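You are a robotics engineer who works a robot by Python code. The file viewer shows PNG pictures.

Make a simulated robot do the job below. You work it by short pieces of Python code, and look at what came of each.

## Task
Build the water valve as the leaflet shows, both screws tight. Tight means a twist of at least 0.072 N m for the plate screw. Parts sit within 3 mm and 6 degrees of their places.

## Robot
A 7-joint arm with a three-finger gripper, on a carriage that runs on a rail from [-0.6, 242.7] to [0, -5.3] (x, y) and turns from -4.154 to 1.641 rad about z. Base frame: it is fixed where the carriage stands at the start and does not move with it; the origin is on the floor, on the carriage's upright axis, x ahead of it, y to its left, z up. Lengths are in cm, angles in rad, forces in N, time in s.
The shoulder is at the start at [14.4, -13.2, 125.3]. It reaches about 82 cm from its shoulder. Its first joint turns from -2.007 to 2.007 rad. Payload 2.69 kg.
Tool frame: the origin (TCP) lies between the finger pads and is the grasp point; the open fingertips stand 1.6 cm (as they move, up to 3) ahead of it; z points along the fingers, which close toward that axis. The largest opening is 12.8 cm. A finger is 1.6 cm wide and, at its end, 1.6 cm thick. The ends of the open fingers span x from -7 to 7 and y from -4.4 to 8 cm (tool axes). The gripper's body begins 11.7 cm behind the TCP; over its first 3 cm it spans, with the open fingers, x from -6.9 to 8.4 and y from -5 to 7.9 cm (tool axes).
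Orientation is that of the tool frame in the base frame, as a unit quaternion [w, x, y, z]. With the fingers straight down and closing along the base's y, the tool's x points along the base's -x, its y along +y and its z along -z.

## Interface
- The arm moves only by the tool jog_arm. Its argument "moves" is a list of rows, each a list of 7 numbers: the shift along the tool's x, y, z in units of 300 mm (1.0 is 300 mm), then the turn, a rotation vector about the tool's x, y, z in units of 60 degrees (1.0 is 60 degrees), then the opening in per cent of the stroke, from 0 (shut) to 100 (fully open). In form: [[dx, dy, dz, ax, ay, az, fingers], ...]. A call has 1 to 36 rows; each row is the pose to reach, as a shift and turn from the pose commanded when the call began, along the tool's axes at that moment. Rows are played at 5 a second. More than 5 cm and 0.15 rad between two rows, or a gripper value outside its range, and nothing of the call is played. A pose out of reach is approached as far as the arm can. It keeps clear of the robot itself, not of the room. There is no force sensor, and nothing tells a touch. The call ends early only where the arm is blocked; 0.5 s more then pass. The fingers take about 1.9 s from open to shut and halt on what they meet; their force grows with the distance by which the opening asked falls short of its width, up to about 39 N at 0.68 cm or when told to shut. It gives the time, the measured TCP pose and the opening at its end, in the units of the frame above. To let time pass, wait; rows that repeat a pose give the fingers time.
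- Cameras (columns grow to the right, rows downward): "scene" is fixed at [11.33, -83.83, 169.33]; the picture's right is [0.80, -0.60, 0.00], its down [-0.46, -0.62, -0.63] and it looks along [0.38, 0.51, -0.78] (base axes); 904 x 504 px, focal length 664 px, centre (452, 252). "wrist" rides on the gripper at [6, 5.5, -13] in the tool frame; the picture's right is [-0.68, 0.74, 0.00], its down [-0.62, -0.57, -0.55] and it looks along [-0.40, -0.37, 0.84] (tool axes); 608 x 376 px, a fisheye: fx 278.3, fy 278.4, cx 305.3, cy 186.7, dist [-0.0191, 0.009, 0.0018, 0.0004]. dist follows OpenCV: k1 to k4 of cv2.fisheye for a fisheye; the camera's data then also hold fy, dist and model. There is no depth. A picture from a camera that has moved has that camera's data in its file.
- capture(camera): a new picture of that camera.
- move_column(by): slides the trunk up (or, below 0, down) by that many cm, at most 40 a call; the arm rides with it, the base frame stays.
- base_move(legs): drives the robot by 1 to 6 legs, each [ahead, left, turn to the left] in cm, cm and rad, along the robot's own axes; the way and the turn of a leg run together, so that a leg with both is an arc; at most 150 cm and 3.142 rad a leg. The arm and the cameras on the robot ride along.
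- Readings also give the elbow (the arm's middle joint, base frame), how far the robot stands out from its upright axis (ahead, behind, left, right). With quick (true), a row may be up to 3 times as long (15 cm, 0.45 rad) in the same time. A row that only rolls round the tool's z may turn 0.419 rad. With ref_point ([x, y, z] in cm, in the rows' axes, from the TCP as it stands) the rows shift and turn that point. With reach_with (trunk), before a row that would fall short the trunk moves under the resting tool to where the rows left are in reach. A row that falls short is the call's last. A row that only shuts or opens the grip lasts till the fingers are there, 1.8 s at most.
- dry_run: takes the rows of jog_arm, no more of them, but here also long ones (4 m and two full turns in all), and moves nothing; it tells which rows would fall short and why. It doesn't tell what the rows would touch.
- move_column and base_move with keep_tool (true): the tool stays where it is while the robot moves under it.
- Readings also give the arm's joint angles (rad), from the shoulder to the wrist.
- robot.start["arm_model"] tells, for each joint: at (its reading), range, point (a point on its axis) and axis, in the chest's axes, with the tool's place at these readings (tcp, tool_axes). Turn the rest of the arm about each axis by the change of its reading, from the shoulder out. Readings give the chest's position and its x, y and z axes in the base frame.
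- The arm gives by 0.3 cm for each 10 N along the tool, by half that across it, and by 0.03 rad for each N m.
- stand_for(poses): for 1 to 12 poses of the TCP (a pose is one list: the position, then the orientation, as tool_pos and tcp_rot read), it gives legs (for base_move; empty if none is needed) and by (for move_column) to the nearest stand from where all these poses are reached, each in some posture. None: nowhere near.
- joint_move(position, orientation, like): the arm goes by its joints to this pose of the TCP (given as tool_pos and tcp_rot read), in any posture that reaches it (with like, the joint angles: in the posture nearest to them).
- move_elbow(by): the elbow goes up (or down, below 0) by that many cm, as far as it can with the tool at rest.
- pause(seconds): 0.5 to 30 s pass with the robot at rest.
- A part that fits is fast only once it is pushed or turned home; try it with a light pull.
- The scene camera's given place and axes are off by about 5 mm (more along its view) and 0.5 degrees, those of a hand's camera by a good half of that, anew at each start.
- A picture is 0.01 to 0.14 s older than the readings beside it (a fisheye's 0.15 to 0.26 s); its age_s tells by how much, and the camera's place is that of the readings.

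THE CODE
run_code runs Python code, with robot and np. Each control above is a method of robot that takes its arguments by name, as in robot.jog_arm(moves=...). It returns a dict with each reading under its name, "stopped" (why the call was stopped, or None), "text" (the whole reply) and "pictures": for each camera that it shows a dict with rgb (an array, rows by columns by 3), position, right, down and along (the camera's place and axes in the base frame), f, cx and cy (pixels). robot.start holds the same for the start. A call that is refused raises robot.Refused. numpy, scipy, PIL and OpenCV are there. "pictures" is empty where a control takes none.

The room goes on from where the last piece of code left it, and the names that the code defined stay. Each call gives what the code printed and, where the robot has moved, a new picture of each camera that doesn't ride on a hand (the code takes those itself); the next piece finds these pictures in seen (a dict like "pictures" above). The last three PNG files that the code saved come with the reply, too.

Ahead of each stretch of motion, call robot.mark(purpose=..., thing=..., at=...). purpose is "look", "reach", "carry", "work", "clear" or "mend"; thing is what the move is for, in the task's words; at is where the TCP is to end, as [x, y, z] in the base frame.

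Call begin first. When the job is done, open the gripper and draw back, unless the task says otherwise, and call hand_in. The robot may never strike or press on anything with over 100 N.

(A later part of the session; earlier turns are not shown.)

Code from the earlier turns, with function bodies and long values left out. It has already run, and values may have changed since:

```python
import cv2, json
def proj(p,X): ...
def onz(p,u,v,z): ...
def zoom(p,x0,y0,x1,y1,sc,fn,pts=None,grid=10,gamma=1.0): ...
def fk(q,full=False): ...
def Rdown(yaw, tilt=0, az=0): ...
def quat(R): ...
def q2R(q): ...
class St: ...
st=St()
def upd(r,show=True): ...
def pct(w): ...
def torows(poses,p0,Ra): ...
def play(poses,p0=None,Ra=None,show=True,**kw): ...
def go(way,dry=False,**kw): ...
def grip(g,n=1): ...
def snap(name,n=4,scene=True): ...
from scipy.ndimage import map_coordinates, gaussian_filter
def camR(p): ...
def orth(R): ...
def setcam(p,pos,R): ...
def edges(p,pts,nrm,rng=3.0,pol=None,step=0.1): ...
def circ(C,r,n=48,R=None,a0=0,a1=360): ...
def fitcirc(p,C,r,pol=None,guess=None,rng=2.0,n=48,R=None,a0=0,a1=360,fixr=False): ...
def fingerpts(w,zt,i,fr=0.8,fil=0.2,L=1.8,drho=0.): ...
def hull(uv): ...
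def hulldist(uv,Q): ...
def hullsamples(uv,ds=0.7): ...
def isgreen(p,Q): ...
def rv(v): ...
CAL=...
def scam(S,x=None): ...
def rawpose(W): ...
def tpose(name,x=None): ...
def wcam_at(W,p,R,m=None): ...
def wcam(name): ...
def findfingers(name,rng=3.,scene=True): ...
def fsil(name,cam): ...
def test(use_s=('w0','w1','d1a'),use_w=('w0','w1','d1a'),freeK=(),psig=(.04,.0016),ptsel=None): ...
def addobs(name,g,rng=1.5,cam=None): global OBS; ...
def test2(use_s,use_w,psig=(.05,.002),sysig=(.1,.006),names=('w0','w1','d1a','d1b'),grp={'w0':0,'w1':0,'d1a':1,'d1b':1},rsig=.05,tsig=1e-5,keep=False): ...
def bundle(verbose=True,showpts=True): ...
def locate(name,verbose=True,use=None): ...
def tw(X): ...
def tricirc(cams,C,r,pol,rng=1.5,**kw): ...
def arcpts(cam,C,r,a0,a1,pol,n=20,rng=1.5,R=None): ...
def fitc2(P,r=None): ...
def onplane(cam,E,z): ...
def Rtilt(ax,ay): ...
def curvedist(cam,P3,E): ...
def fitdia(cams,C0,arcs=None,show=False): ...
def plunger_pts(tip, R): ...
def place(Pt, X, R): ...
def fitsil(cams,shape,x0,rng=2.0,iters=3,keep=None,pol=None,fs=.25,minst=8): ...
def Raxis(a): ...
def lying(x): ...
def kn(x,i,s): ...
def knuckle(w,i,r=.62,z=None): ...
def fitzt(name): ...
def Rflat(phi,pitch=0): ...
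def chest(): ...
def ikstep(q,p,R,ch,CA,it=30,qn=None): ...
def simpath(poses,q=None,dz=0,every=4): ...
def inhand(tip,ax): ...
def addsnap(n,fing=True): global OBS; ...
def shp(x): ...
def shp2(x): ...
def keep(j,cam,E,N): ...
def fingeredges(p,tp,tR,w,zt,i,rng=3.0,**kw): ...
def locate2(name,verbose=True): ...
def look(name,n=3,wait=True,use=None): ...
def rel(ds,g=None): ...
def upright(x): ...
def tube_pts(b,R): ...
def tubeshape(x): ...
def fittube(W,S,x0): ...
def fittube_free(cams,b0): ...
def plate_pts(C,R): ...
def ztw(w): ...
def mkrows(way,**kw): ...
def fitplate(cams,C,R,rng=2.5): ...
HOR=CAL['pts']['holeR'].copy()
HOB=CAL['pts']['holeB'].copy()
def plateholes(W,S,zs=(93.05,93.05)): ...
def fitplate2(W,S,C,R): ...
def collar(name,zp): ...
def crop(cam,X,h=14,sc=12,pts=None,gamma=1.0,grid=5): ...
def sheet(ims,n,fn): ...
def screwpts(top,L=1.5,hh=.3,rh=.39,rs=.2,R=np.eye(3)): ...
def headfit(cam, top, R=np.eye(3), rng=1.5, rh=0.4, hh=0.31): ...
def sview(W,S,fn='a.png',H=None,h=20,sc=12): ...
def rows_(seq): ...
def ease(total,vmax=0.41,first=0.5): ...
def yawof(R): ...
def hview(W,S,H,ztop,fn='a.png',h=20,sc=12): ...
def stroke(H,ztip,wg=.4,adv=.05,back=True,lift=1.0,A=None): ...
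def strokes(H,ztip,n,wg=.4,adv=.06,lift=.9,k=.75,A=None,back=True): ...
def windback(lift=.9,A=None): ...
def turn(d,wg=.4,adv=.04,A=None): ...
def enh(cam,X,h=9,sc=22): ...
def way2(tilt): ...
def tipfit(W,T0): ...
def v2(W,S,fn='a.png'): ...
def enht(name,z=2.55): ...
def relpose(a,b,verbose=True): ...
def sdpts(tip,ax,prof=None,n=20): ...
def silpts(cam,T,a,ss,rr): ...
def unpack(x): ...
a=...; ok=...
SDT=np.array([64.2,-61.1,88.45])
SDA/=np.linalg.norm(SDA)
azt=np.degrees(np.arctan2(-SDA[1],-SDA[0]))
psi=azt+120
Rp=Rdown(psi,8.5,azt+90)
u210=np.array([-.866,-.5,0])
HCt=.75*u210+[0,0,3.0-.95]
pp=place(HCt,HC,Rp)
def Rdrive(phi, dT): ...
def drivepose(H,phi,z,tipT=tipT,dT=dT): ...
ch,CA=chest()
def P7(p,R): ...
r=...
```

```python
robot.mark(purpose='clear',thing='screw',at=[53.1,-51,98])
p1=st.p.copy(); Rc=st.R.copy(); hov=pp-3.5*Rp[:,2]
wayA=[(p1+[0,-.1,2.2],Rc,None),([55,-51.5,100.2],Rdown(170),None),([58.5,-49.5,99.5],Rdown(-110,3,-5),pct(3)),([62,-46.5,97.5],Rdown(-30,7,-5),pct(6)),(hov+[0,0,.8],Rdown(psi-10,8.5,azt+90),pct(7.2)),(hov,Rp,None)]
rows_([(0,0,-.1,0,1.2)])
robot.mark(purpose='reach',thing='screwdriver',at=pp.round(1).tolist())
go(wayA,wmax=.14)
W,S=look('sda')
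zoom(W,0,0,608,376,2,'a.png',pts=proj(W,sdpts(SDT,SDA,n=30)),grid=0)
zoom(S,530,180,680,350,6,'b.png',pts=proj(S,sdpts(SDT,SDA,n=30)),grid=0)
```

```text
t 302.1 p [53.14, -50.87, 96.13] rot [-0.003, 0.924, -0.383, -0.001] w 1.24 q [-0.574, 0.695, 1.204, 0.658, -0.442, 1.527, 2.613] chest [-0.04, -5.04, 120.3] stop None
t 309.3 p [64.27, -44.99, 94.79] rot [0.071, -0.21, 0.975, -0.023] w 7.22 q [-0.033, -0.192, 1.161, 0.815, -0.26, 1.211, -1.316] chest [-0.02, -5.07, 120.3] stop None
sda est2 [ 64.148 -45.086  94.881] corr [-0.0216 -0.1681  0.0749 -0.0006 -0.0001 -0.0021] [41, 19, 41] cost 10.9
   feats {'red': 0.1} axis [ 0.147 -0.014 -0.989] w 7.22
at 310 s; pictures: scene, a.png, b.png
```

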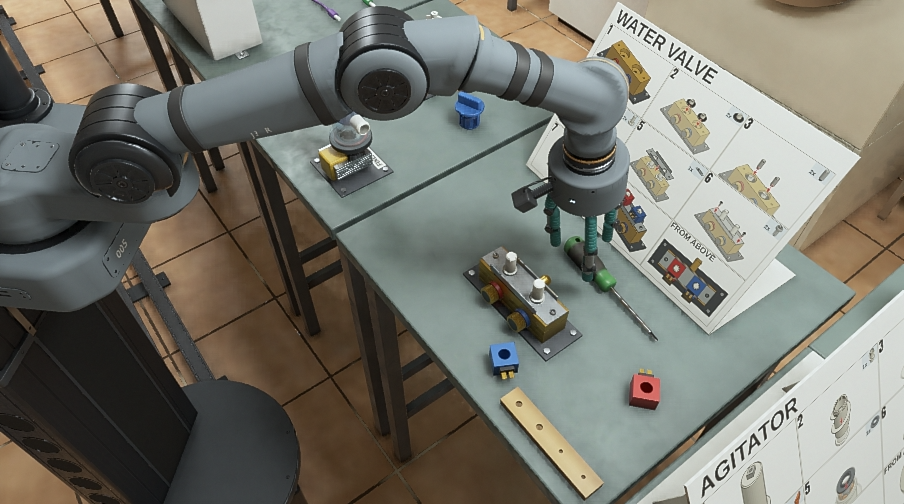

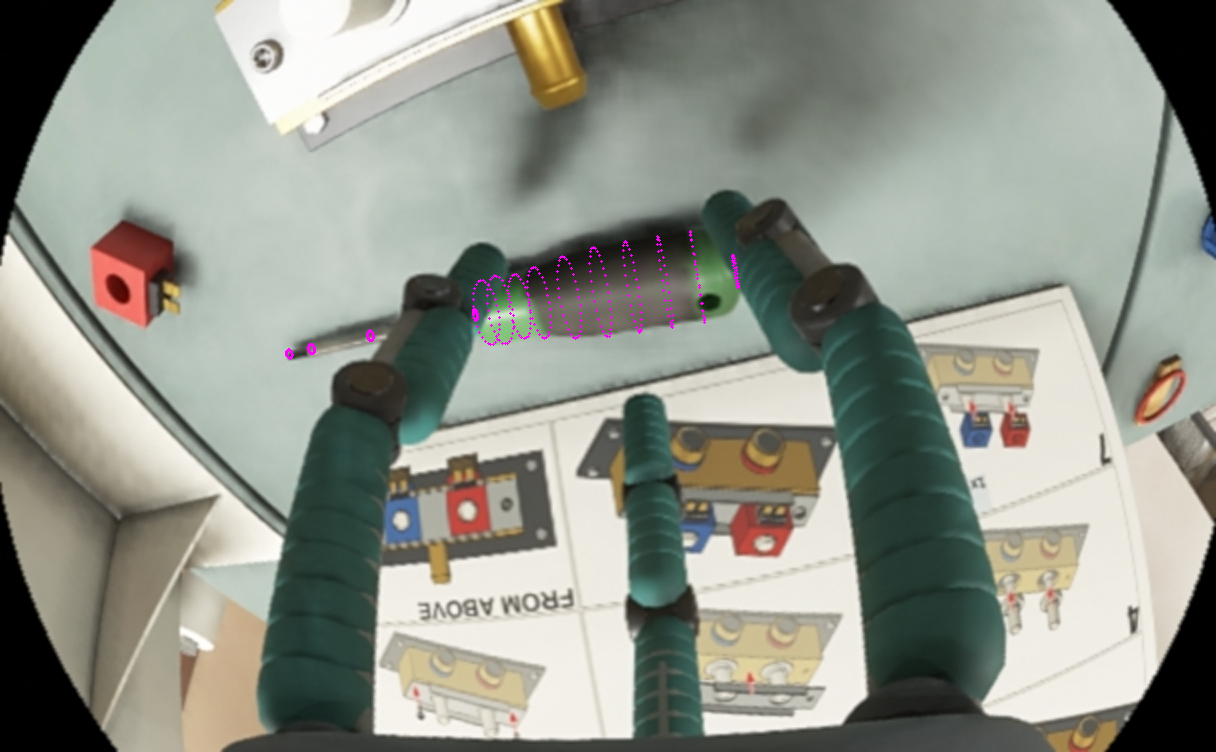

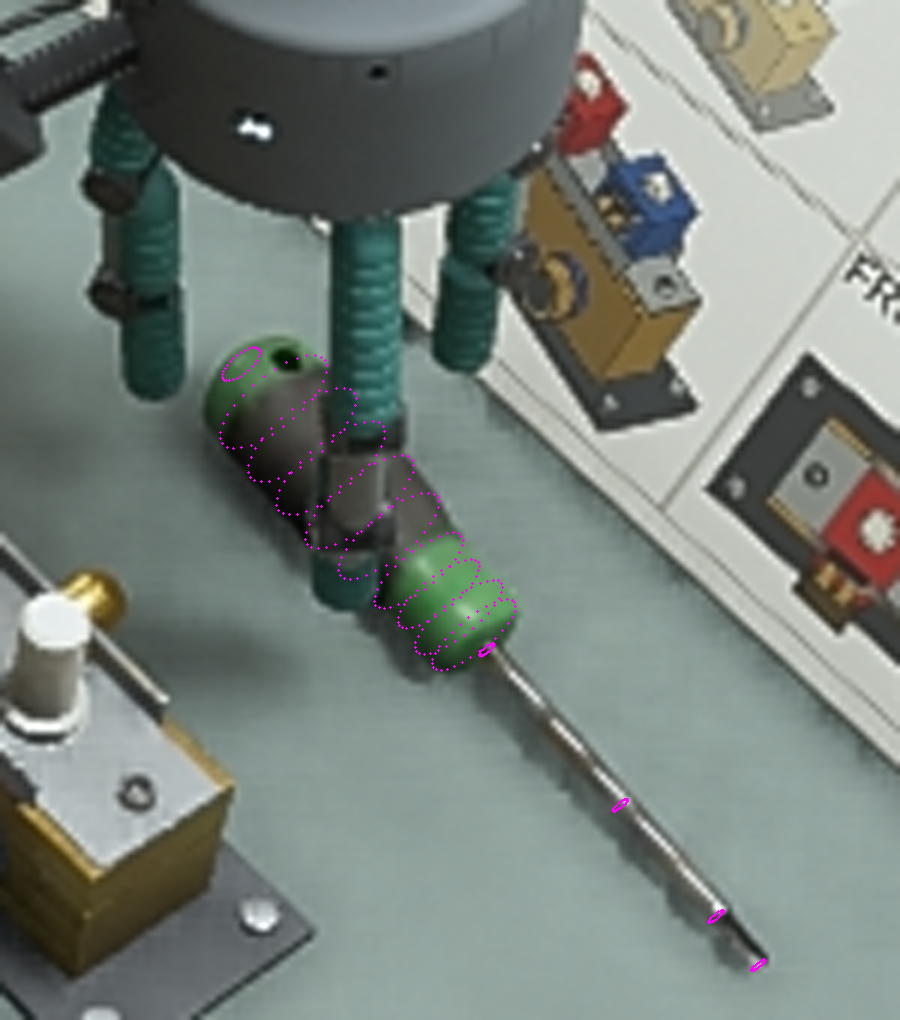

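```python
HC=SDT+15.75*SDA; pp=place(HCt,HC,Rp)
im=[enh(W,[*HOB[:2],93.42],h=12,sc=18),enh(S,[*HOB[:2],93.42],h=6,sc=36),enh(S,[*HOR[:2],93.42],h=6,sc=36),enh(W,SDT+.7*SDA,h=12,sc=18)]
sheet(im,2,'b.png')
robot.mark(purpose='reach',thing='screwdriver',at=pp.round(1).tolist())
go([(pp-.3*Rp[:,2]+Rp@(-.2*u210),Rp,None),(pp,Rp,None)],vmax=1.6)
W,S=look('sdb'); print((HC-st.p)@st.R,HCt)
grip(pct(4.4))
W,S=look('sdg')
zoom(W,100,60,420,260,4,'a.png',pts=proj(W,sdpts(SDT,SDA,n=30)),grid=0)
zoom(S,530,200,680,350,6,'c.png',pts=proj(S,sdpts(SDT,SDA,n=30)),grid=0)
```

```text
t 311.3 p [64.68, -45.42, 91.45] rot [0.07, -0.215, 0.974, -0.022] w 7.22 q [-0.051, -0.166, 1.267, 0.73, -0.251, 1.19, -1.326] chest [-0.02, -5.06, 120.3] stop None
sdb est2 [ 64.61  -45.444  91.473] corr [-0.0259 -0.0999  0.0025  0.0006 -0.0006 -0.0018] [26, 23, 31] cost 10.0
   feats {'red': 0.05} axis [ 0.148  -0.0118 -0.9889] w 7.22
[-0.75285858 -0.34529967  2.01798223] [-0.6495 -0.375   2.05  ]
t 312.7 p [64.68, -45.4, 91.48] rot [0.071, -0.214, 0.974, -0.022] w 4.68 q [-0.051, -0.168, 1.265, 0.731, -0.251, 1.189, -1.325] chest [-0.03, -5.06, 120.3] stop None
sdg est2 [ 64.629 -45.415  91.499] corr [-0.0162 -0.0842  0.0035 -0.0002  0.     -0.0032] [35, 18, 19] cost 9.5
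   feats {'red': 0.05} axis [ 0.1473 -0.0128 -0.989 ] w 4.65
at 313 s; pictures: scene, b.png, a.png, c.png
```

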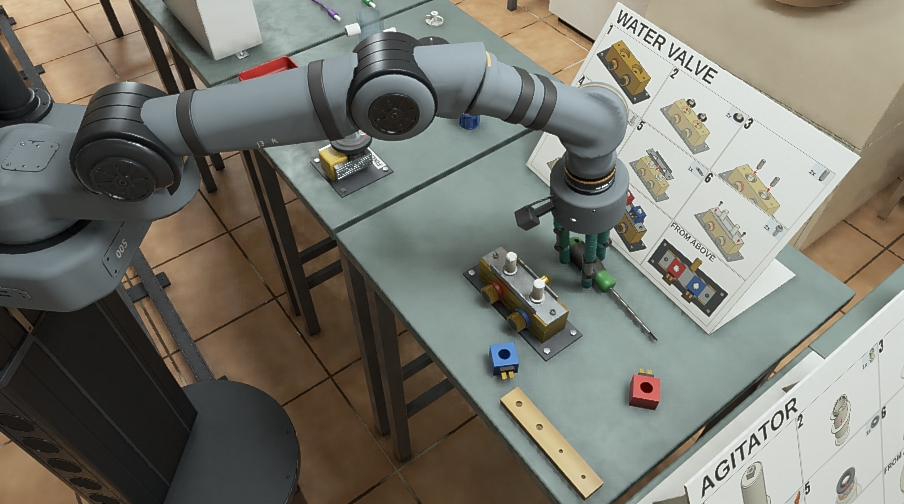

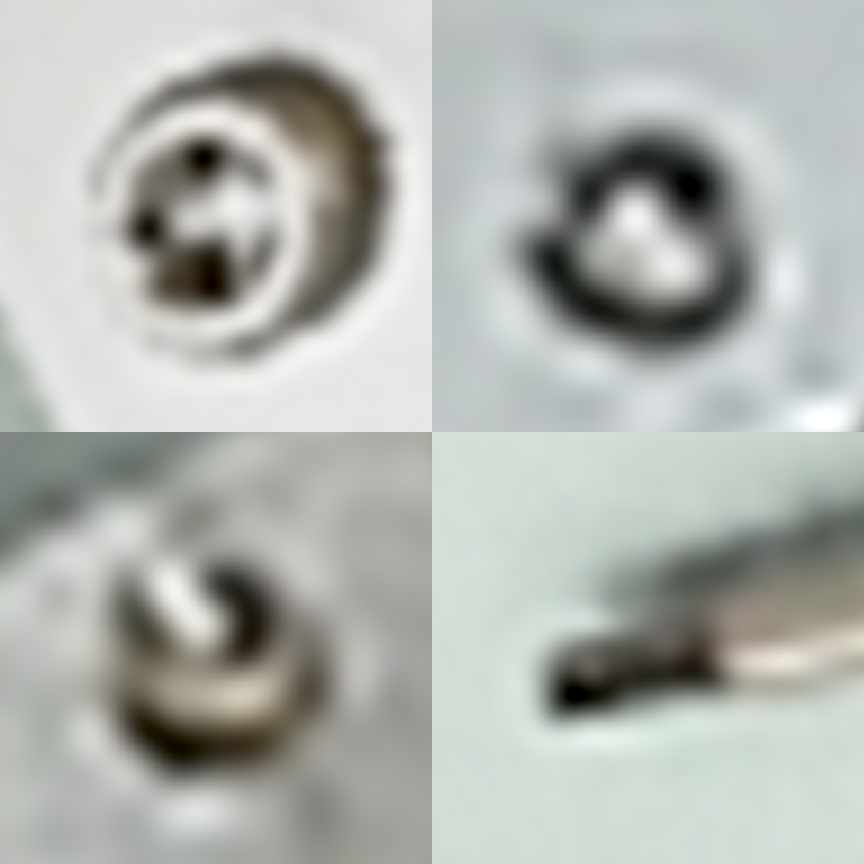

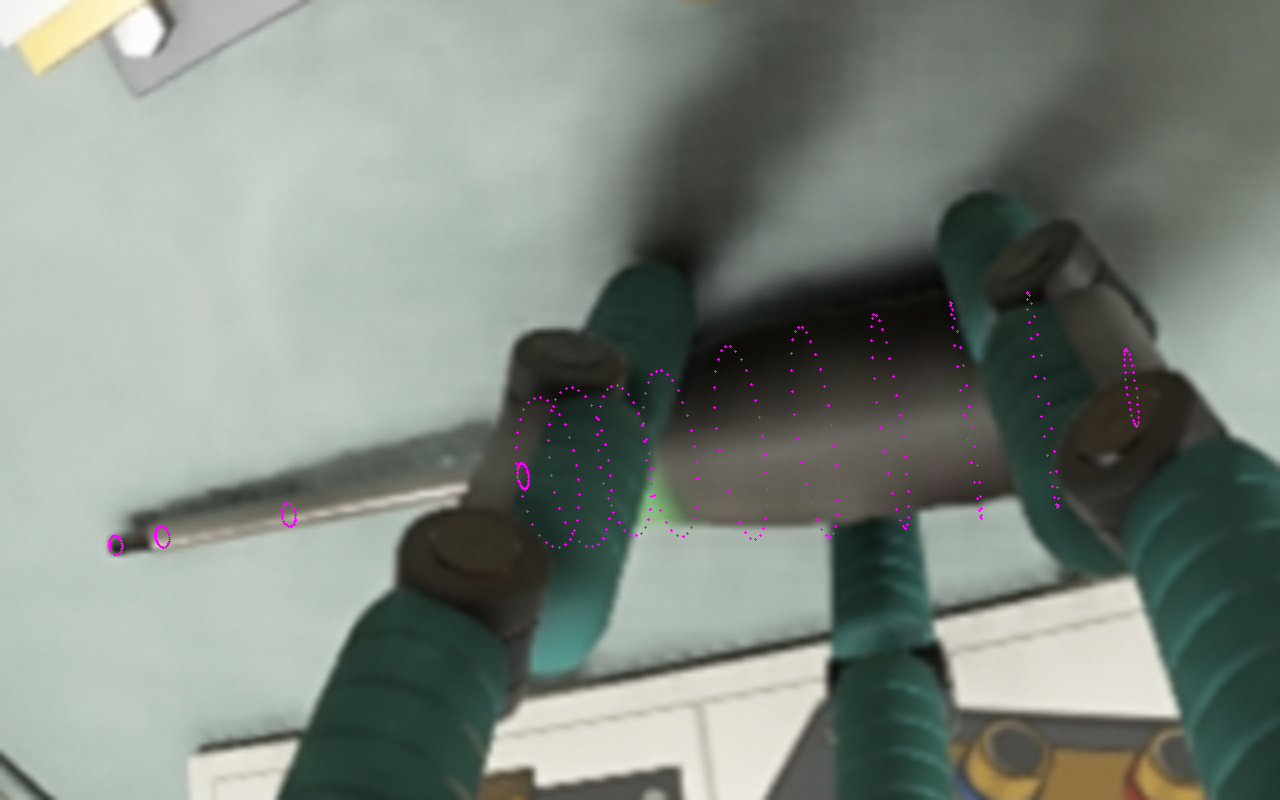

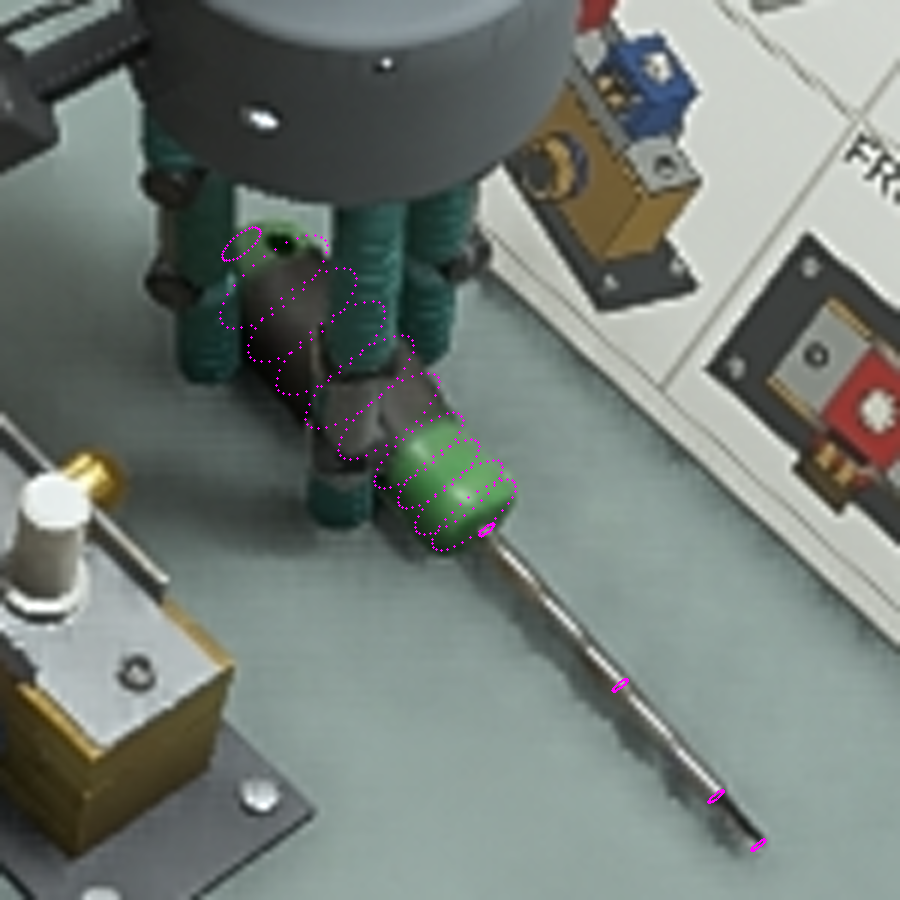

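```python
PICK=(st.p.copy(),st.R.copy(),st.q.copy(),np.array(st.r['chest position']))
tipT=(SDT-st.p)@st.R; dT=-SDA@st.R; print(tipT,dT)
robot.mark(purpose='carry',thing='screwdriver',at=(st.p+[0,0,5]).round(1).tolist())
upd(robot.move_column(by=5))
W,S=look('sdl')
def sdnow(): return tw(tipT),-(st.R@dT)
zoom(W,100,100,420,260,4,'a.png',pts=proj(W,sdpts(*sdnow(),n=30)),grid=0)
zoom(S,530,170,690,330,6,'c.png',pts=proj(S,sdpts(*sdnow(),n=30)),grid=0)
def dp(H,phi,z): return drivepose(H,phi,z,tipT,dT)
qs=np.array([0.4,0.,1.2,1.6,-1.,-1.8,2.])
qD,e=simpath([(*dp(HOB,25,98.5),0)]*40,q=qs,every=0); print(qD,e)
ch,CA=chest()
for s in np.linspace(0,1,13):
    q=st.q+(qD-st.q)*s; p,R,pts,axs=fk(q,True); p=ch+CA@p; R=CA@R
    print(round(s,2),'tcp',p.round(0),'z',R[:,2].round(2),'tip',(p+R@tipT).round(0),'cam',(p+R@[7,6.5,-13]).round(0),'wrist',(ch+CA@pts[5]).round(0))
```

```text
[  7.32671796 -13.85163397   3.15316082] [ 0.51106219 -0.85663666  0.07063336]
t 314.4 p [64.66, -45.52, 96.46] rot [0.07, -0.215, 0.974, -0.02] w 4.65 q [-0.066, -0.143, 1.262, 0.735, -0.25, 1.192, -1.333] chest [0.1, -5.0, 125.21] stop None
sdl est2 [ 64.638 -45.492  96.475] corr [ 0.0099 -0.0814  0.0366 -0.0003 -0.0003 -0.0035] [40, 31, 20] cost 10.0
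   feats {'bolt4': 0.13, 'red': 0.22} axis [ 0.1456 -0.0107 -0.9893] w 4.65
[ 0.44834732 -0.00010796  1.11461004  1.5012392  -1.06479028 -1.86836193  2.15243336] 7.637907217617242e-05
0.0 tcp [ 65. -45.  97.] z [ 0.15 -0.01 -0.99] tip [ 64. -61.  93.] cam [ 54. -42. 108.] wrist [ 61. -45. 124.]
0.08 tcp [ 64. -53.  97.] z [ 0.21 -0.2  -0.96] tip [ 61. -69.  96.] cam [ 53. -46. 106.] wrist [ 58. -48. 123.]
0.17 tcp [ 64. -60.  98.] z [ 0.29 -0.36 -0.89] tip [ 58. -75.  98.] cam [ 53. -50. 105.] wrist [ 56. -50. 123.]
0.25 tcp [ 64. -66. 100.] z [ 0.38 -0.48 -0.79] tip [ 56. -80. 100.] cam [ 54. -54. 104.] wrist [ 53. -52. 122.]
0.33 tcp [ 64. -70. 102.] z [ 0.48 -0.54 -0.69] tip [ 55. -83. 102.] cam [ 54. -57. 104.] wrist [ 50. -55. 121.]
0.42 tcp [ 64. -72. 104.] z [ 0.59 -0.56 -0.58] tip [ 55. -85. 102.] cam [ 54. -59. 104.] wrist [ 48. -56. 120.]
0.5 tcp [ 64. -73. 106.] z [ 0.7  -0.52 -0.48] tip [ 56. -86. 102.] cam [ 54. -60. 105.] wrist [ 45. -58. 120.]
0.58 tcp [ 64. -72. 108.] z [ 0.81 -0.44 -0.4 ] tip [ 58. -85. 101.] cam [ 54. -59. 106.] wrist [ 42. -59. 119.]
0.67 tcp [ 63. -69. 109.] z [ 0.89 -0.31 -0.32] tip [ 59. -81. 100.] cam [ 52. -58. 108.] wrist [ 38. -61. 118.]
0.75 tcp [ 62. -66. 111.] z [ 0.96 -0.15 -0.25] tip [ 60. -76.  99.] cam [ 50. -55. 110.] wrist [ 35. -61. 118.]
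0.83 tcp [ 59. -61. 112.] z [ 0.98  0.03 -0.19] tip [ 60. -69.  98.] cam [ 46. -52. 112.] wrist [ 32. -62. 117.]
0.92 tcp [ 56. -56. 113.] z [ 0.96  0.23 -0.13] tip [ 58. -60.  98.] cam [ 41. -50. 115.] wrist [ 29. -63. 117.]
1.0 tcp [ 51. -51. 114.] z [ 0.9   0.42 -0.07] tip [ 53. -51.  99.] cam [ 35. -48. 117.] wrist [ 26. -63. 116.]
at 315 s; pictures: scene, a.png, c.png
```

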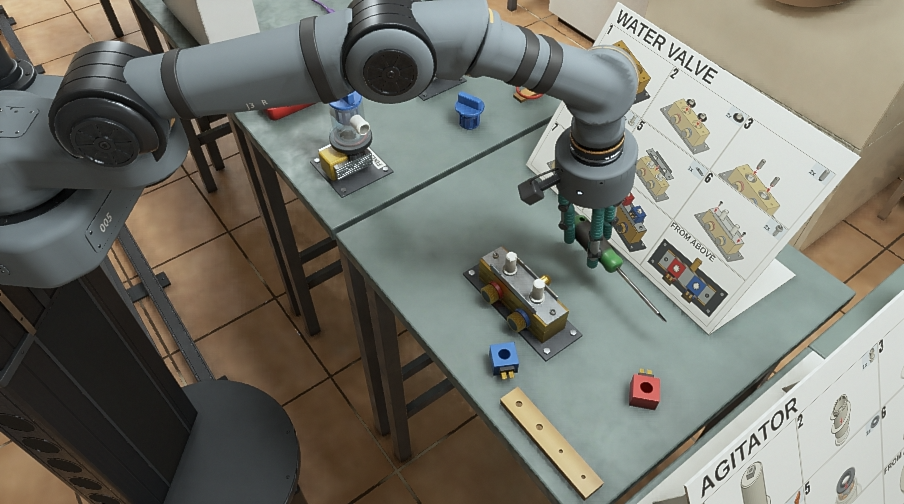

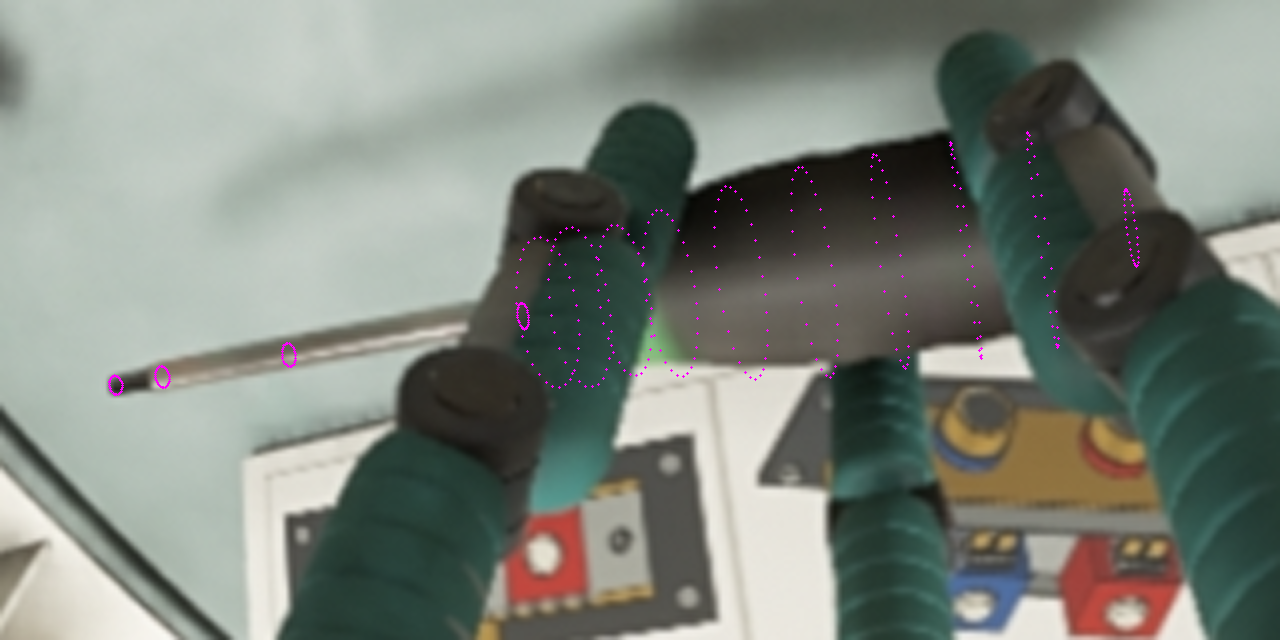

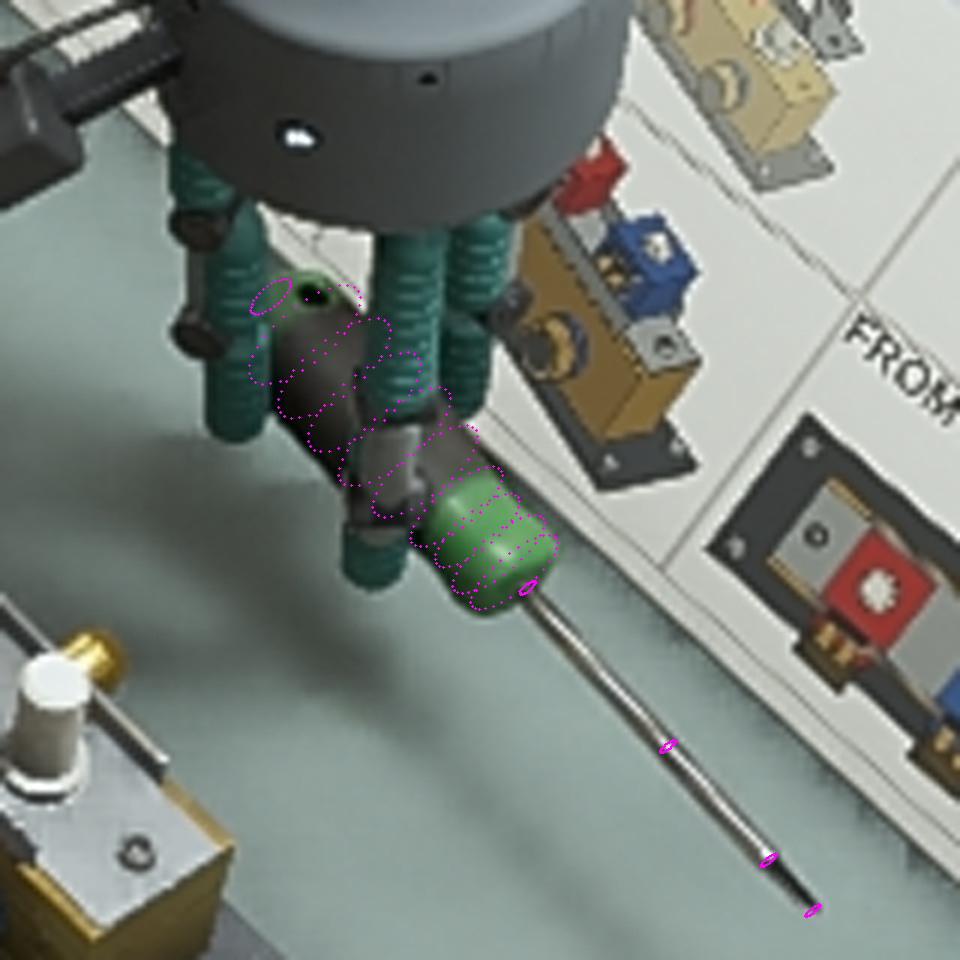

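```python
def sweep(qa,qb,n=21,show=False):
    T=[]
    for s in np.linspace(0,1,n):
        q=qa+(qb-qa)*s; p,R,pts,axs=fk(q,True); p=ch+CA@p; R=CA@R; T.append([p,p+R@tipT,p+R@(tipT-20.3*dT),p+R@[7,6.5,-13]])
        if show and round(s*(n-1))%2==0: print(round(s,2),q.round(2),'tcp',p.round(0),'z',R[:,2].round(2),'tip',T[-1][1].round(0),'cam',T[-1][3].round(0))
    return np.array(T)
for H,nm in ((HOB,'B'),(HOR,'R')):
  for f in (25,10,-5,-20):
    for z in (99,104):
        q,e=simpath([(*dp(H,25,z),0)]*30+[(*dp(H,g,z),0) for g in np.linspace(25,f,10)],q=qD,every=0); T=sweep(st.q,q)
        print(nm,f,z,q.round(2),'tip min y',T[:,1,1].min().round(0),'max x',T[:,:,0].max().round(0),'min z',T[2:,1,2].min().round(0))
# the neighbouring leaflet
for uv in [(640,502),(904,292),(860,297),(795,275),(709,332)]:
    print(uv,onz(S,*uv,88.0).round(1),onz(S,*uv,100).round(1),onz(S,*uv,110).round(1))
```

```text
B 25 99 [ 0.45 -0.    1.1   1.51 -1.06 -1.87  2.16] tip min y -86.0 max x 69.0 min z 96.0
B 25 104 [ 0.45 -0.01  0.96  1.55 -1.06 -1.88  2.26] tip min y -86.0 max x 69.0 min z 97.0
B 10 99 [ 0.39  0.06  0.96  1.95 -0.85 -1.75  1.8 ] tip min y -82.0 max x 66.0 min z 95.0
B 10 104 [ 0.4   0.05  0.81  1.99 -0.88 -1.73  1.9 ] tip min y -83.0 max x 66.0 min z 96.0
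B -5 99 [ 0.28  0.13  0.9   2.28 -0.49 -1.84  1.58] tip min y -78.0 max x 66.0 min z 92.0
B -5 104 [ 0.29  0.12  0.71  2.33 -0.54 -1.75  1.66] tip min y -78.0 max x 66.0 min z 95.0
B -20 99 [ 0.08  0.26  0.9   2.51 -0.02 -2.11  1.57] tip min y -73.0 max x 66.0 min z 90.0
B -20 104 [ 0.1   0.23  0.68  2.57 -0.1  -1.93  1.58] tip min y -73.0 max x 67.0 min z 94.0
R 25 99 [ 0.35 -0.01  0.93  2.12 -0.97 -1.81  1.69] tip min y -79.0 max x 66.0 min z 93.0
R 25 104 [ 0.36 -0.01  0.75  2.17 -0.98 -1.8   1.82] tip min y -80.0 max x 67.0 min z 96.0
R 10 99 [ 0.27  0.07  0.9   2.46 -0.64 -1.9   1.44] tip min y -76.0 max x 66.0 min z 90.0
R 10 104 [ 0.28  0.06  0.68  2.51 -0.67 -1.84  1.56] tip min y -76.0 max x 66.0 min z 95.0
R -5 99 [-0.25  0.8   0.93  2.57 -0.55 -2.01  1.32] tip min y -75.0 max x 66.0 min z 89.0
R -5 104 [-0.44  1.09  0.68  2.57 -0.71 -1.85  1.51] tip min y -76.0 max x 66.0 min z 95.0
R -20 99 [-0.83  1.41  0.91  2.57 -0.27 -2.09  1.46] tip min y -72.0 max x 66.0 min z 89.0
R -20 104 [-0.93  1.5   0.68  2.57 -0.37 -1.89  1.55] tip min y -72.0 max x 66.0 min z 95.0
(640, 502) [ 46.  -75.4  88. ] [ 40.8 -76.6 100. ] [ 36.6 -77.7 110. ]
(904, 292) [100.6 -77.3  88. ] [ 87.4 -78.3 100. ] [ 76.3 -79.1 110. ]
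(860, 297) [ 94.5 -73.9  88. ] [ 82.2 -75.4 100. ] [ 71.9 -76.6 110. ]
(795, 275) [ 90.3 -65.7  88. ] [ 78.6 -68.4 100. ] [ 68.8 -70.6 110. ]
(709, 332) [ 71.6 -64.5  88. ] [ 62.7 -67.4 100. ] [ 55.3 -69.8 110. ]
at 315 s; pictures: none, as the robot has not moved
```

```python
from scipy.optimize import minimize
qD,e=simpath([(*dp(HOB,25,97.5),0)]*30,q=qD,every=0)
def cost(v):
    qv=np.r_[v[:5],-.35,v[5]]; T=np.concatenate([sweep(st.q,qv,9),sweep(qv,qD,9)[1:]])
    L=np.linalg.norm(np.diff(T[:,:2],axis=0),axis=2).sum()/2+8*(np.abs(qv-st.q).max()+np.abs(qv-qD).max())
    pen=np.clip(-68-T[:,:,1],0,None).sum()+np.clip(T[:,:,0]-68,0,None).sum()
    near=(T[:-1,:,0]<60)&(T[:-1,:,1]>-57); pen+=(np.clip(100.5-T[:-1,:,2],0,None)*near).sum()+np.clip(96-T[2:-1,:,2],0,None).sum()+np.clip(94-T[1,:,2],0,None).sum()
    pen+=np.clip(qv[3]-2.35,0,None)*30
    return L+5*pen
best=None
for v0 in ([0,0,.8,1.7,-.5,.3],[-.3,.1,.7,1.9,0,0],[0,-.3,.8,1.5,-1,.8]):
    o=minimize(cost,v0,method='Nelder-Mead',options=dict(maxfev=500,xatol=.01,fatol=.05)); print(o.x.round(2),round(o.fun,1))
    if best is None or o.fun<best.fun: best=o
qV=np.r_[best.x[:5],-.35,best.x[5]]; sweep(st.q,qV,11,True); sweep(qV,qD,11,True);
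```

```text
[ 0.    0.    0.53  2.09 -0.25  0.41] 88.0
[ 0.38 -0.67  0.63  2.01  0.06 -0.  ] 82.2
[-0.   -0.13  0.48  2.09 -0.43  1.01] 88.9
0.0 [-0.07 -0.14  1.26  0.73 -0.25  1.19 -1.33] tcp [ 65. -45.  97.] z [ 0.15 -0.01 -0.99] tip [ 64. -61.  93.] cam [ 54. -42. 108.]
0.2 [ 0.02 -0.25  1.14  0.99 -0.19  0.88 -1.07] tcp [ 65. -47.  98.] z [ 0.24 -0.1  -0.97] tip [ 63. -63.  96.] cam [ 54. -42. 108.]
0.4 [ 0.11 -0.36  1.01  1.25 -0.13  0.58 -0.8 ] tcp [ 65. -48. 100.] z [ 0.34 -0.17 -0.93] tip [ 60. -63.  97.] cam [ 53. -41. 108.]
0.6 [ 0.2  -0.46  0.88  1.5  -0.06  0.27 -0.53] tcp [ 64. -48. 102.] z [ 0.44 -0.23 -0.87] tip [ 58. -63.  99.] cam [ 53. -39. 109.]
0.8 [ 0.29 -0.57  0.76  1.76 -0.   -0.04 -0.27] tcp [ 62. -48. 105.] z [ 0.55 -0.28 -0.79] tip [ 55. -61. 100.] cam [ 51. -38. 110.]
1.0 [ 0.38 -0.67  0.63  2.01  0.06 -0.35 -0.  ] tcp [ 60. -47. 108.] z [ 0.65 -0.31 -0.7 ] tip [ 52. -59. 102.] cam [ 49. -35. 111.]
0.0 [ 0.38 -0.67  0.63  2.01  0.06 -0.35 -0.  ] tcp [ 60. -47. 108.] z [ 0.65 -0.31 -0.7 ] tip [ 52. -59. 102.] cam [ 49. -35. 111.]
0.2 [ 0.39 -0.54  0.74  1.91 -0.16 -0.65  0.43] tcp [ 63. -53. 111.] z [ 0.8  -0.34 -0.5 ] tip [ 57. -65. 102.] cam [ 52. -41. 112.]
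0.4 [ 0.41 -0.4   0.84  1.8  -0.39 -0.96  0.85] tcp [ 64. -56. 114.] z [ 0.91 -0.25 -0.32] tip [ 61. -67. 103.] cam [ 53. -45. 114.]
0.6 [ 0.42 -0.27  0.94  1.7  -0.61 -1.26  1.28] tcp [ 63. -57. 116.] z [ 0.98 -0.08 -0.18] tip [ 63. -65. 102.] cam [ 50. -47. 115.]
0.8 [ 0.43 -0.13  1.04  1.59 -0.84 -1.56  1.71] tcp [ 58. -55. 115.] z [ 0.98  0.16 -0.1 ] tip [ 61. -59. 100.] cam [ 44. -47. 116.]
1.0 [ 0.45  0.    1.14  1.49 -1.07 -1.87  2.14] tcp [ 51. -51. 113.] z [ 0.9   0.42 -0.07] tip [ 53. -51.  98.] cam [ 35. -48. 116.]
at 315 s; pictures: none, as the robot has not moved
```

```python
def shaftedges(cam,T,a,ss,r=.3,rng=2.0):
    c,p,m=silpts(cam,T,a,ss,np.full(len(ss),r)); out=[]
    for P in (p,m):
        N=(P-c)/np.linalg.norm(P-c,axis=1)[:,None]; off,stn=edges(cam,P,N,rng,None); out.append((P+off[:,None]*N,stn))
    return out
def profile(cam,T,a,s0,s1,half=7):
    ss=np.linspace(s0,s1,30); c,p,m=silpts(cam,T,a,ss,np.full(len(ss),1.0)); t=np.linspace(-.9,.9,37)
    Q=c[:,None]+(p-c)[:,None]*t[None,:,None]
    V=np.stack([map_coordinates(cam['rgb'][:,:,k].astype(float),[Q[...,1],Q[...,0]],order=3) for k in range(3)],-1)
    return t,V.mean(0)
import matplotlib; matplotlib.use('Agg'); import matplotlib.pyplot as plt
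T,a=sdnow(); fig,axs=plt.subplots(2,3,figsize=(15,8))
for i,cam in enumerate((W,S)):
    for j,(s0,s1) in enumerate([(.2,1.2),(1.9,3.5),(6.5,8.3)]):
        t,V=profile(cam,T,a,s0,s1); axs[i,j].plot(t,V); axs[i,j].grid()
plt.savefig('b.png'); plt.close()
sheet([crop(W,T+.8*a,14,16,pts=sdpts(T,a,[(0,.2),(1.5,.3)])),crop(S,T+.8*a,14,16,pts=sdpts(T,a,[(0,.2),(1.5,.3)])),crop(W,T+.8*a,14,16),crop(S,T+.8*a,14,16)],2,'a.png')
```

```text
Traceback (most recent call last):
  File "code126", line 11, in <module>
    import matplotlib; matplotlib.use('Agg'); import matplotlib.pyplot as plt
    ^^^^^^^^^^^^^^^^^
ModuleNotFoundError: No module named 'matplotlib'
at 315 s; pictures: none, as the robot has not moved
```

```python
def strip(cam,T,a,s0=-1,s1=10.5,sc=90,half=1.0,gamma=1.):
    ss=np.arange(s0,s1,1/sc); c,p,m=silpts(cam,T,a,ss,np.full(len(ss),1.0)); t=np.arange(-half,half,1/sc)
    Q=c[None]+(p-c)[None]*t[:,None,None]
    V=np.stack([map_coordinates(cam['rgb'][:,:,k].astype(float),[Q[...,1],Q[...,0]],order=3) for k in range(3)],-1).clip(0,255)
    V=(255*(V/255)**gamma).astype(np.uint8).copy()
    for s in range(int(np.ceil(s0)),int(s1)+1):
        for tt in (-.3,0,.3): cv2.circle(V,(int((s-s0)*sc),int((tt+half)*sc)),1,(255,0,255),-1)
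    return V
T,a=sdnow(); sheet([strip(W,T,a),strip(S,T,a)],1,'a.png')
```

```text
at 315 s; pictures: a.png
```

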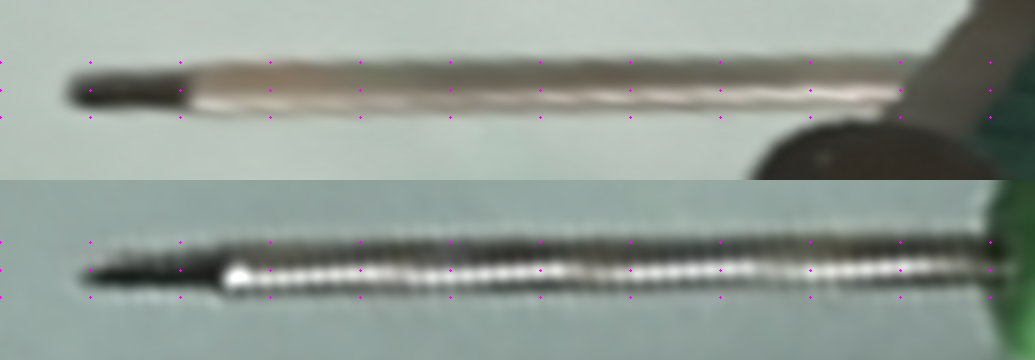

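```python
def nvec(cam,X,a):
    n=np.cross(X-np.array(cam['position']),a); return n/np.linalg.norm(n)
def sdcorr(obs,ds=0.):
    """obs: (cam, offset at the tip, slope)"""
    global tipT,dT
    T,a=sdnow(); A=np.array([nvec(c,T+4*a,a) for c,_,_ in obs]+[a])
    dt=np.linalg.lstsq(A,[o for _,o,_ in obs]+[ds],rcond=None)[0]; da=np.linalg.lstsq(A,[s for _,_,s in obs]+[0],rcond=None)[0]
    tipT=tipT+dt@st.R; a=a+da; dT=-(a/np.linalg.norm(a))@st.R; print(tipT.round(3),dT.round(4))
sdcorr([(W,0.0,-.011),(S,-.01,-.0087)],-.03)
p,R,_,_=fk(qV,True); pV,RV=ch+CA@p,CA@R
pD,RD=dp(HOB,25,96.0); qD,e=simpath([(pD,RD,0)]*30,q=qD,every=0)
robot.mark(purpose='carry',thing='screwdriver',at=pD.round(1).tolist())
r=robot.joint_move(position=[float(v) for v in pV],orientation=[float(v) for v in quat(RV)],like=[float(v) for v in qV]); upd(r); print(r['text'][:300])
T=sweep(st.q,qD,11,True)
ok=T[:,1,1].min()>-70 and T[:,:,0].max()<70 and st.q[5]<0 and T[:-1,1,2].min()>96.5
if ok:
    r=robot.joint_move(position=[float(v) for v in pD],orientation=[float(v) for v in quat(RD)],like=[float(v) for v in qD]); upd(r)
    upd(robot.pause(seconds=0.5),False); W,S=snap('sd1',3); CAL['pose']['sd1']=np.zeros(6); W=wcam('sd1'); S=scam(S)
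    zoom(W,0,0,608,376,2,'a.png',pts=proj(W,np.vstack([sdpts(*sdnow(),n=12),screwpts([*HOB[:2],93.44],.31,.31,.4)])),grid=0)
```

```text
[  7.398 -13.853   3.047] [ 0.5155 -0.8559  0.0408]
Traceback (most recent call last):
  File "code128", line 13, in <module>
    r=robot.joint_move(position=[float(v) for v in pV],orientation=[float(v) for v in quat(RV)],like=[float(v) for v in qV]); upd(r); print(r['text'][:300])
Refused: it found no way there; nothing moved
at 315 s; pictures: scene
```

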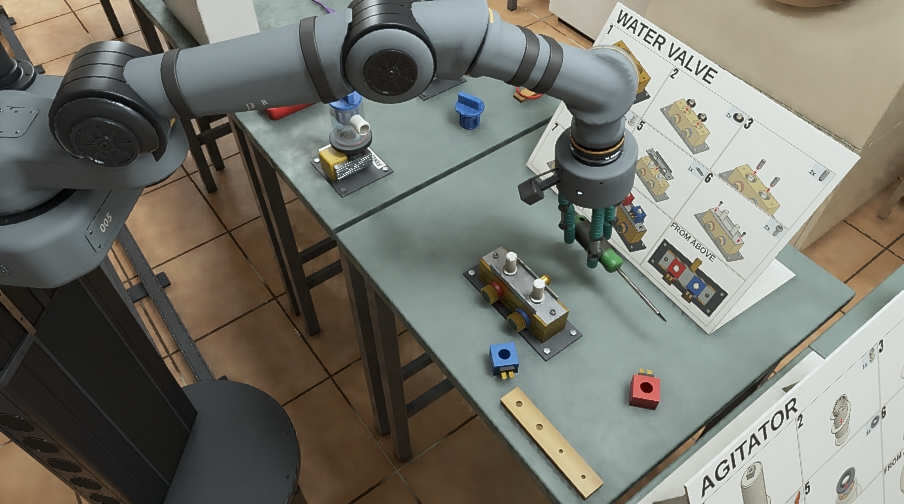

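```python
tipT=np.array([7.32671796,-13.85163397,3.15316082]); dT=np.array([0.51106219,-0.85663666,0.07063336])
def sdcorr(obs,ds=0.,lam=.25):
    global tipT,dT
    T,a=sdnow(); A=np.vstack([np.array([nvec(c,T+4*a,a) for c,_,_ in obs]+[a]),lam*np.eye(3)])
    dt=np.linalg.lstsq(A,[o for _,o,_ in obs]+[ds,0,0,0],rcond=None)[0]; da=np.linalg.lstsq(A,[s for _,_,s in obs]+[0,0,0,0],rcond=None)[0]
    tipT=tipT+dt@st.R; a=a+da; dT=-(a/np.linalg.norm(a))@st.R; print(tipT.round(3),dT.round(4))
sdcorr([(W,0.0,-.011),(S,-.01,-.0087)],-.03)
pD,RD=dp(HOB,25,96.0); qD,e=simpath([(pD,RD,0)]*30,q=qD,every=0)
J6=-.9
def cost(v):
    qv=np.r_[v[:5],J6,v[5]]; T=np.concatenate([sweep(st.q,qv,9),sweep(qv,qD,9)[1:]])
    L=np.linalg.norm(np.diff(T[:,:2],axis=0),axis=2).sum()/2+8*(np.abs(qv-st.q).max()+np.abs(qv-qD).max())
    pen=np.clip(-68-T[:,:,1],0,None).sum()+np.clip(T[:,:,0]-68,0,None).sum()
    near=(T[:-2,:,0]<60)&(T[:-2,:,1]>-57); pen+=(np.clip(100.5-T[:-2,:,2],0,None)*near).sum()+np.clip(96-T[2:-1,:,2],0,None).sum()+np.clip(94-T[1,:,2],0,None).sum()
    pen+=np.clip(qv[3]-2.25,0,None)*30
    return L+5*pen
o=minimize(cost,[.3,-.6,.6,2.1,-.1,.6],method='Nelder-Mead',options=dict(maxfev=700,xatol=.01,fatol=.05)); print(o.fun)
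qV=np.r_[o.x[:5],J6,o.x[5]]; sweep(st.q,qV,11,True); sweep(qV,qD,11,True)
p,R,_,_=fk(qV,True); pV,RV=ch+CA@p,CA@R
print(quat(RV),quat(st.R),st.r['tcp_rot'],robot.stand_for(poses=[P7(pV,RV)])['text'])
```

```text
[  7.347 -13.872   3.152] [ 0.5045 -0.861   0.0651]
72.27610326087859
0.0 [-0.07 -0.14  1.26  0.73 -0.25  1.19 -1.33] tcp [ 65. -45.  97.] z [ 0.15 -0.01 -0.99] tip [ 64. -61.  93.] cam [ 54. -42. 108.]
0.2 [ 0.01 -0.21  1.14  1.02 -0.22  0.77 -0.91] tcp [ 65. -51.  97.] z [ 0.26 -0.17 -0.95] tip [ 60. -66.  96.] cam [ 54. -43. 107.]
0.4 [ 0.1  -0.27  1.01  1.31 -0.19  0.36 -0.49] tcp [ 64. -54.  99.] z [ 0.39 -0.29 -0.87] tip [ 57. -68.  97.] cam [ 54. -44. 106.]
0.6 [ 0.18 -0.33  0.89  1.61 -0.15 -0.06 -0.08] tcp [ 63. -55. 103.] z [ 0.54 -0.35 -0.76] tip [ 54. -67.  98.] cam [ 53. -43. 107.]
0.8 [ 0.26 -0.39  0.77  1.9  -0.12 -0.48  0.34] tcp [ 62. -54. 107.] z [ 0.69 -0.37 -0.63] tip [ 53. -64.  98.] cam [ 52. -41. 110.]
1.0 [ 0.34 -0.46  0.64  2.19 -0.09 -0.9   0.76] tcp [ 59. -50. 112.] z [ 0.82 -0.32 -0.48] tip [ 53. -58.  99.] cam [ 50. -37. 115.]
0.0 [ 0.34 -0.46  0.64  2.19 -0.09 -0.9   0.76] tcp [ 59. -50. 112.] z [ 0.82 -0.32 -0.48] tip [ 53. -58.  99.] cam [ 50. -37. 115.]
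0.2 [ 0.37 -0.37  0.75  2.04 -0.28 -1.09  1.04] tcp [ 62. -53. 114.] z [ 0.91 -0.25 -0.33] tip [ 58. -60. 100.] cam [ 51. -41. 116.]
0.4 [ 0.39 -0.27  0.86  1.89 -0.48 -1.29  1.31] tcp [ 62. -54. 115.] z [ 0.97 -0.12 -0.2 ] tip [ 61. -60. 101.] cam [ 50. -43. 116.]
0.6 [ 0.41 -0.18  0.97  1.74 -0.67 -1.48  1.59] tcp [ 60. -54. 116.] z [ 0.99  0.05 -0.11] tip [ 62. -59. 100.] cam [ 47. -45. 117.]
0.8 [ 0.43 -0.09  1.08  1.6  -0.87 -1.68  1.86] tcp [ 57. -53. 114.] z [ 0.97  0.23 -0.07] tip [ 59. -55.  99.] cam [ 42. -47. 116.]
1.0 [ 0.45  0.    1.19  1.45 -1.06 -1.87  2.13] tcp [ 51. -51. 112.] z [ 0.9   0.42 -0.07] tip [ 53. -51.  96.] cam [ 35. -48. 115.]
[0.511218688964856, 0.3307646940340187, 0.7932032361149414, 0.008876680146327745] [0.07017406228168588, -0.21296572500546074, 0.9743134344243523, -0.02084544209192841] [0.07, -0.215, 0.974, -0.02] legs: []
by: 0.0
at 315 s; pictures: scene
```

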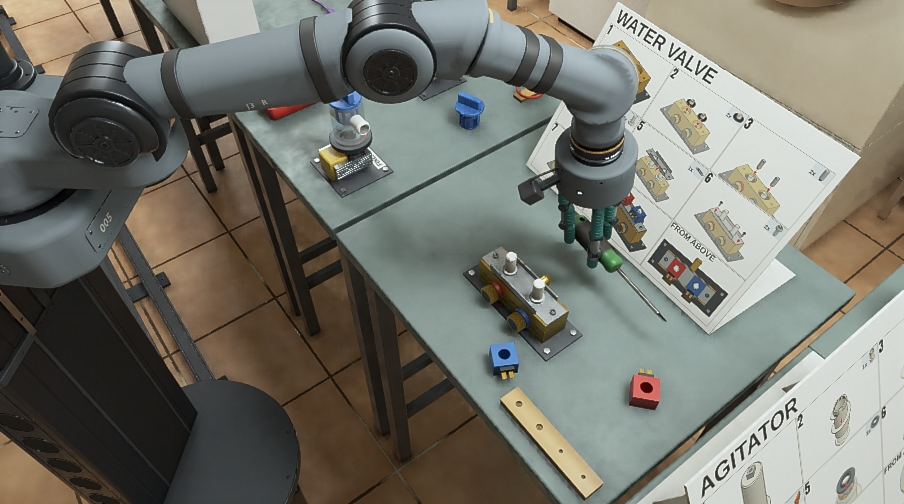

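```python
robot.mark(purpose='carry',thing='screwdriver',at=pD.round(1).tolist())
try:
    r=robot.joint_move(position=[float(v) for v in pV],orientation=[float(v) for v in quat(RV)],like=[float(v) for v in qV]); upd(r); print(r['text'][:300])
except robot.Refused as e: print('refused',e)
```

```text
refused it found no way there; nothing moved
at 315 s; pictures: scene
```

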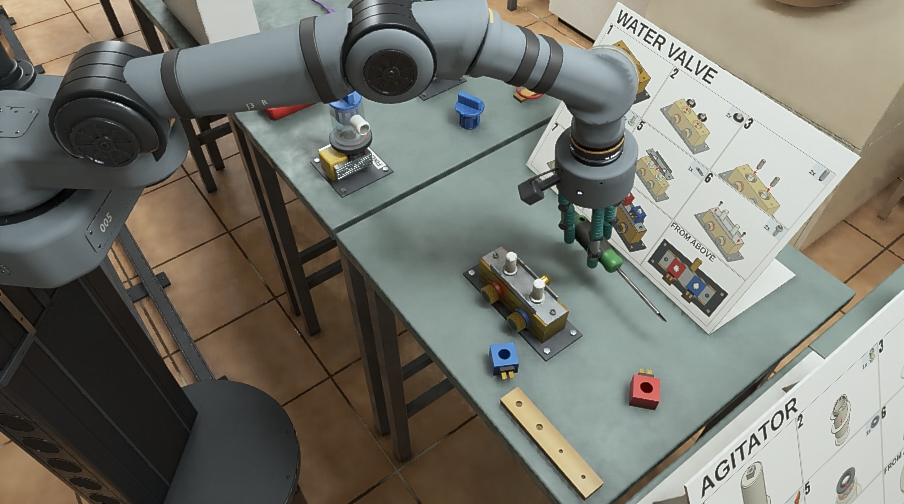

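```python
def jrows(qs,g=None,vmax=3.0,wmax=.12):
    """rows along a smooth joint path through the postures qs"""
    from scipy.interpolate import CubicSpline
    qs=np.array(qs); d=np.r_[0,np.cumsum(np.abs(np.diff(qs,axis=0)).max(1))]; sp=CubicSpline(d,qs,bc_type='natural') 
    ch,CA=chest(); u=np.linspace(0,d[-1],60); way=[]
    for s in u[1:]:
        p,R,_,_=fk(sp(s),True); way.append((ch+CA@p,CA@R,g))
    return mkrows(way,vmax=vmax,wmax=wmax)
PT_=jrows([st.q,qV,qD]); print(len(PT_))
TT=np.array([p+R@tipT for p,R,g in PT_]); print(TT.round(0).tolist())
def dry(poses):
    r=robot.dry_run(moves=torows(poses,st.p,st.R)); print(len(poses),r['text']); return r
g=st.g
dry(PT_)
r=dry(PT_+[(*dp(HOB,f,93.2),g) for f in (25,10,-5,-20,-35,-50,-65)][:36-len(PT_)]); print(r.keys())
```

```text
25
[[64.0, -61.0, 94.0], [63.0, -61.0, 94.0], [61.0, -61.0, 95.0], [59.0, -61.0, 95.0], [57.0, -61.0, 96.0], [55.0, -60.0, 96.0], [53.0, -60.0, 97.0], [51.0, -59.0, 97.0], [50.0, -59.0, 97.0], [49.0, -59.0, 98.0], [49.0, -58.0, 98.0], [49.0, -58.0, 98.0], [50.0, -58.0, 99.0], [52.0, -58.0, 99.0], [54.0, -58.0, 100.0], [56.0, -58.0, 100.0], [59.0, -58.0, 101.0], [60.0, -57.0, 101.0], [62.0, -57.0, 102.0], [62.0, -56.0, 101.0], [61.0, -55.0, 101.0], [59.0, -53.0, 99.0], [56.0, -52.0, 98.0], [54.0, -51.0, 96.0], [53.0, -51.0, 96.0]]
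25 every row is in reach
32 every row is in reach
dict_keys(['stopped', 'text', 'every row is in reach', 'pictures'])
at 315 s; pictures: scene
```

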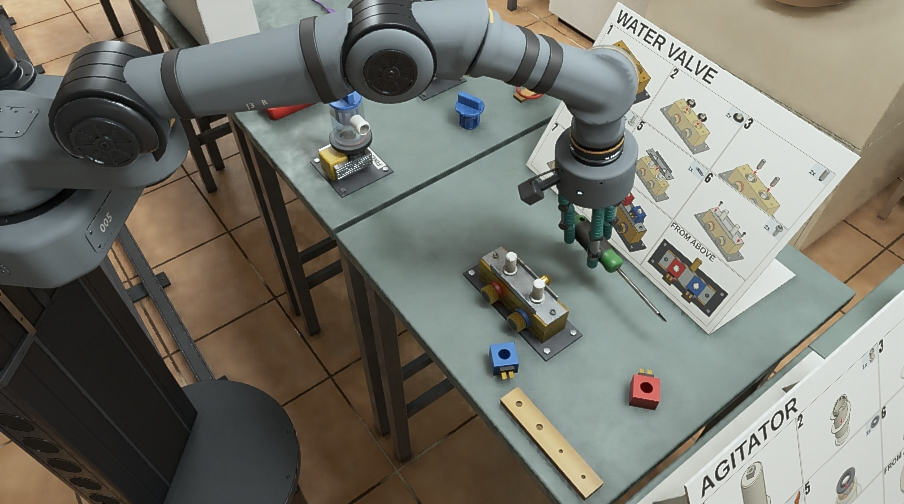

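```python
r=dry(PT_+[(*dp(HOR,f,z),g) for f,z in [(25,98),(40,93.2),(20,93.2),(0,93.2),(-15,93.2),(-30,93.2),(-45,93.2),(-60,93.2)]])
if r['every row is in reach']:
    robot.mark(purpose='carry',thing='screwdriver',at=pD.round(1).tolist())
    play(PT_)
    upd(robot.pause(seconds=0.5),False); W,S=snap('sd1',3); CAL['pose']['sd1']=np.zeros(6); W=wcam('sd1'); S=scam(S); st.p,st.R=tpose('sd1')
    zoom(W,0,0,608,376,2,'a.png',pts=proj(W,np.vstack([sdpts(*sdnow(),n=12),screwpts([*HOB[:2],93.44],.31,.31,.4)])),grid=0)
```

```text
33 every row is in reach
at 315 s; pictures: scene
```

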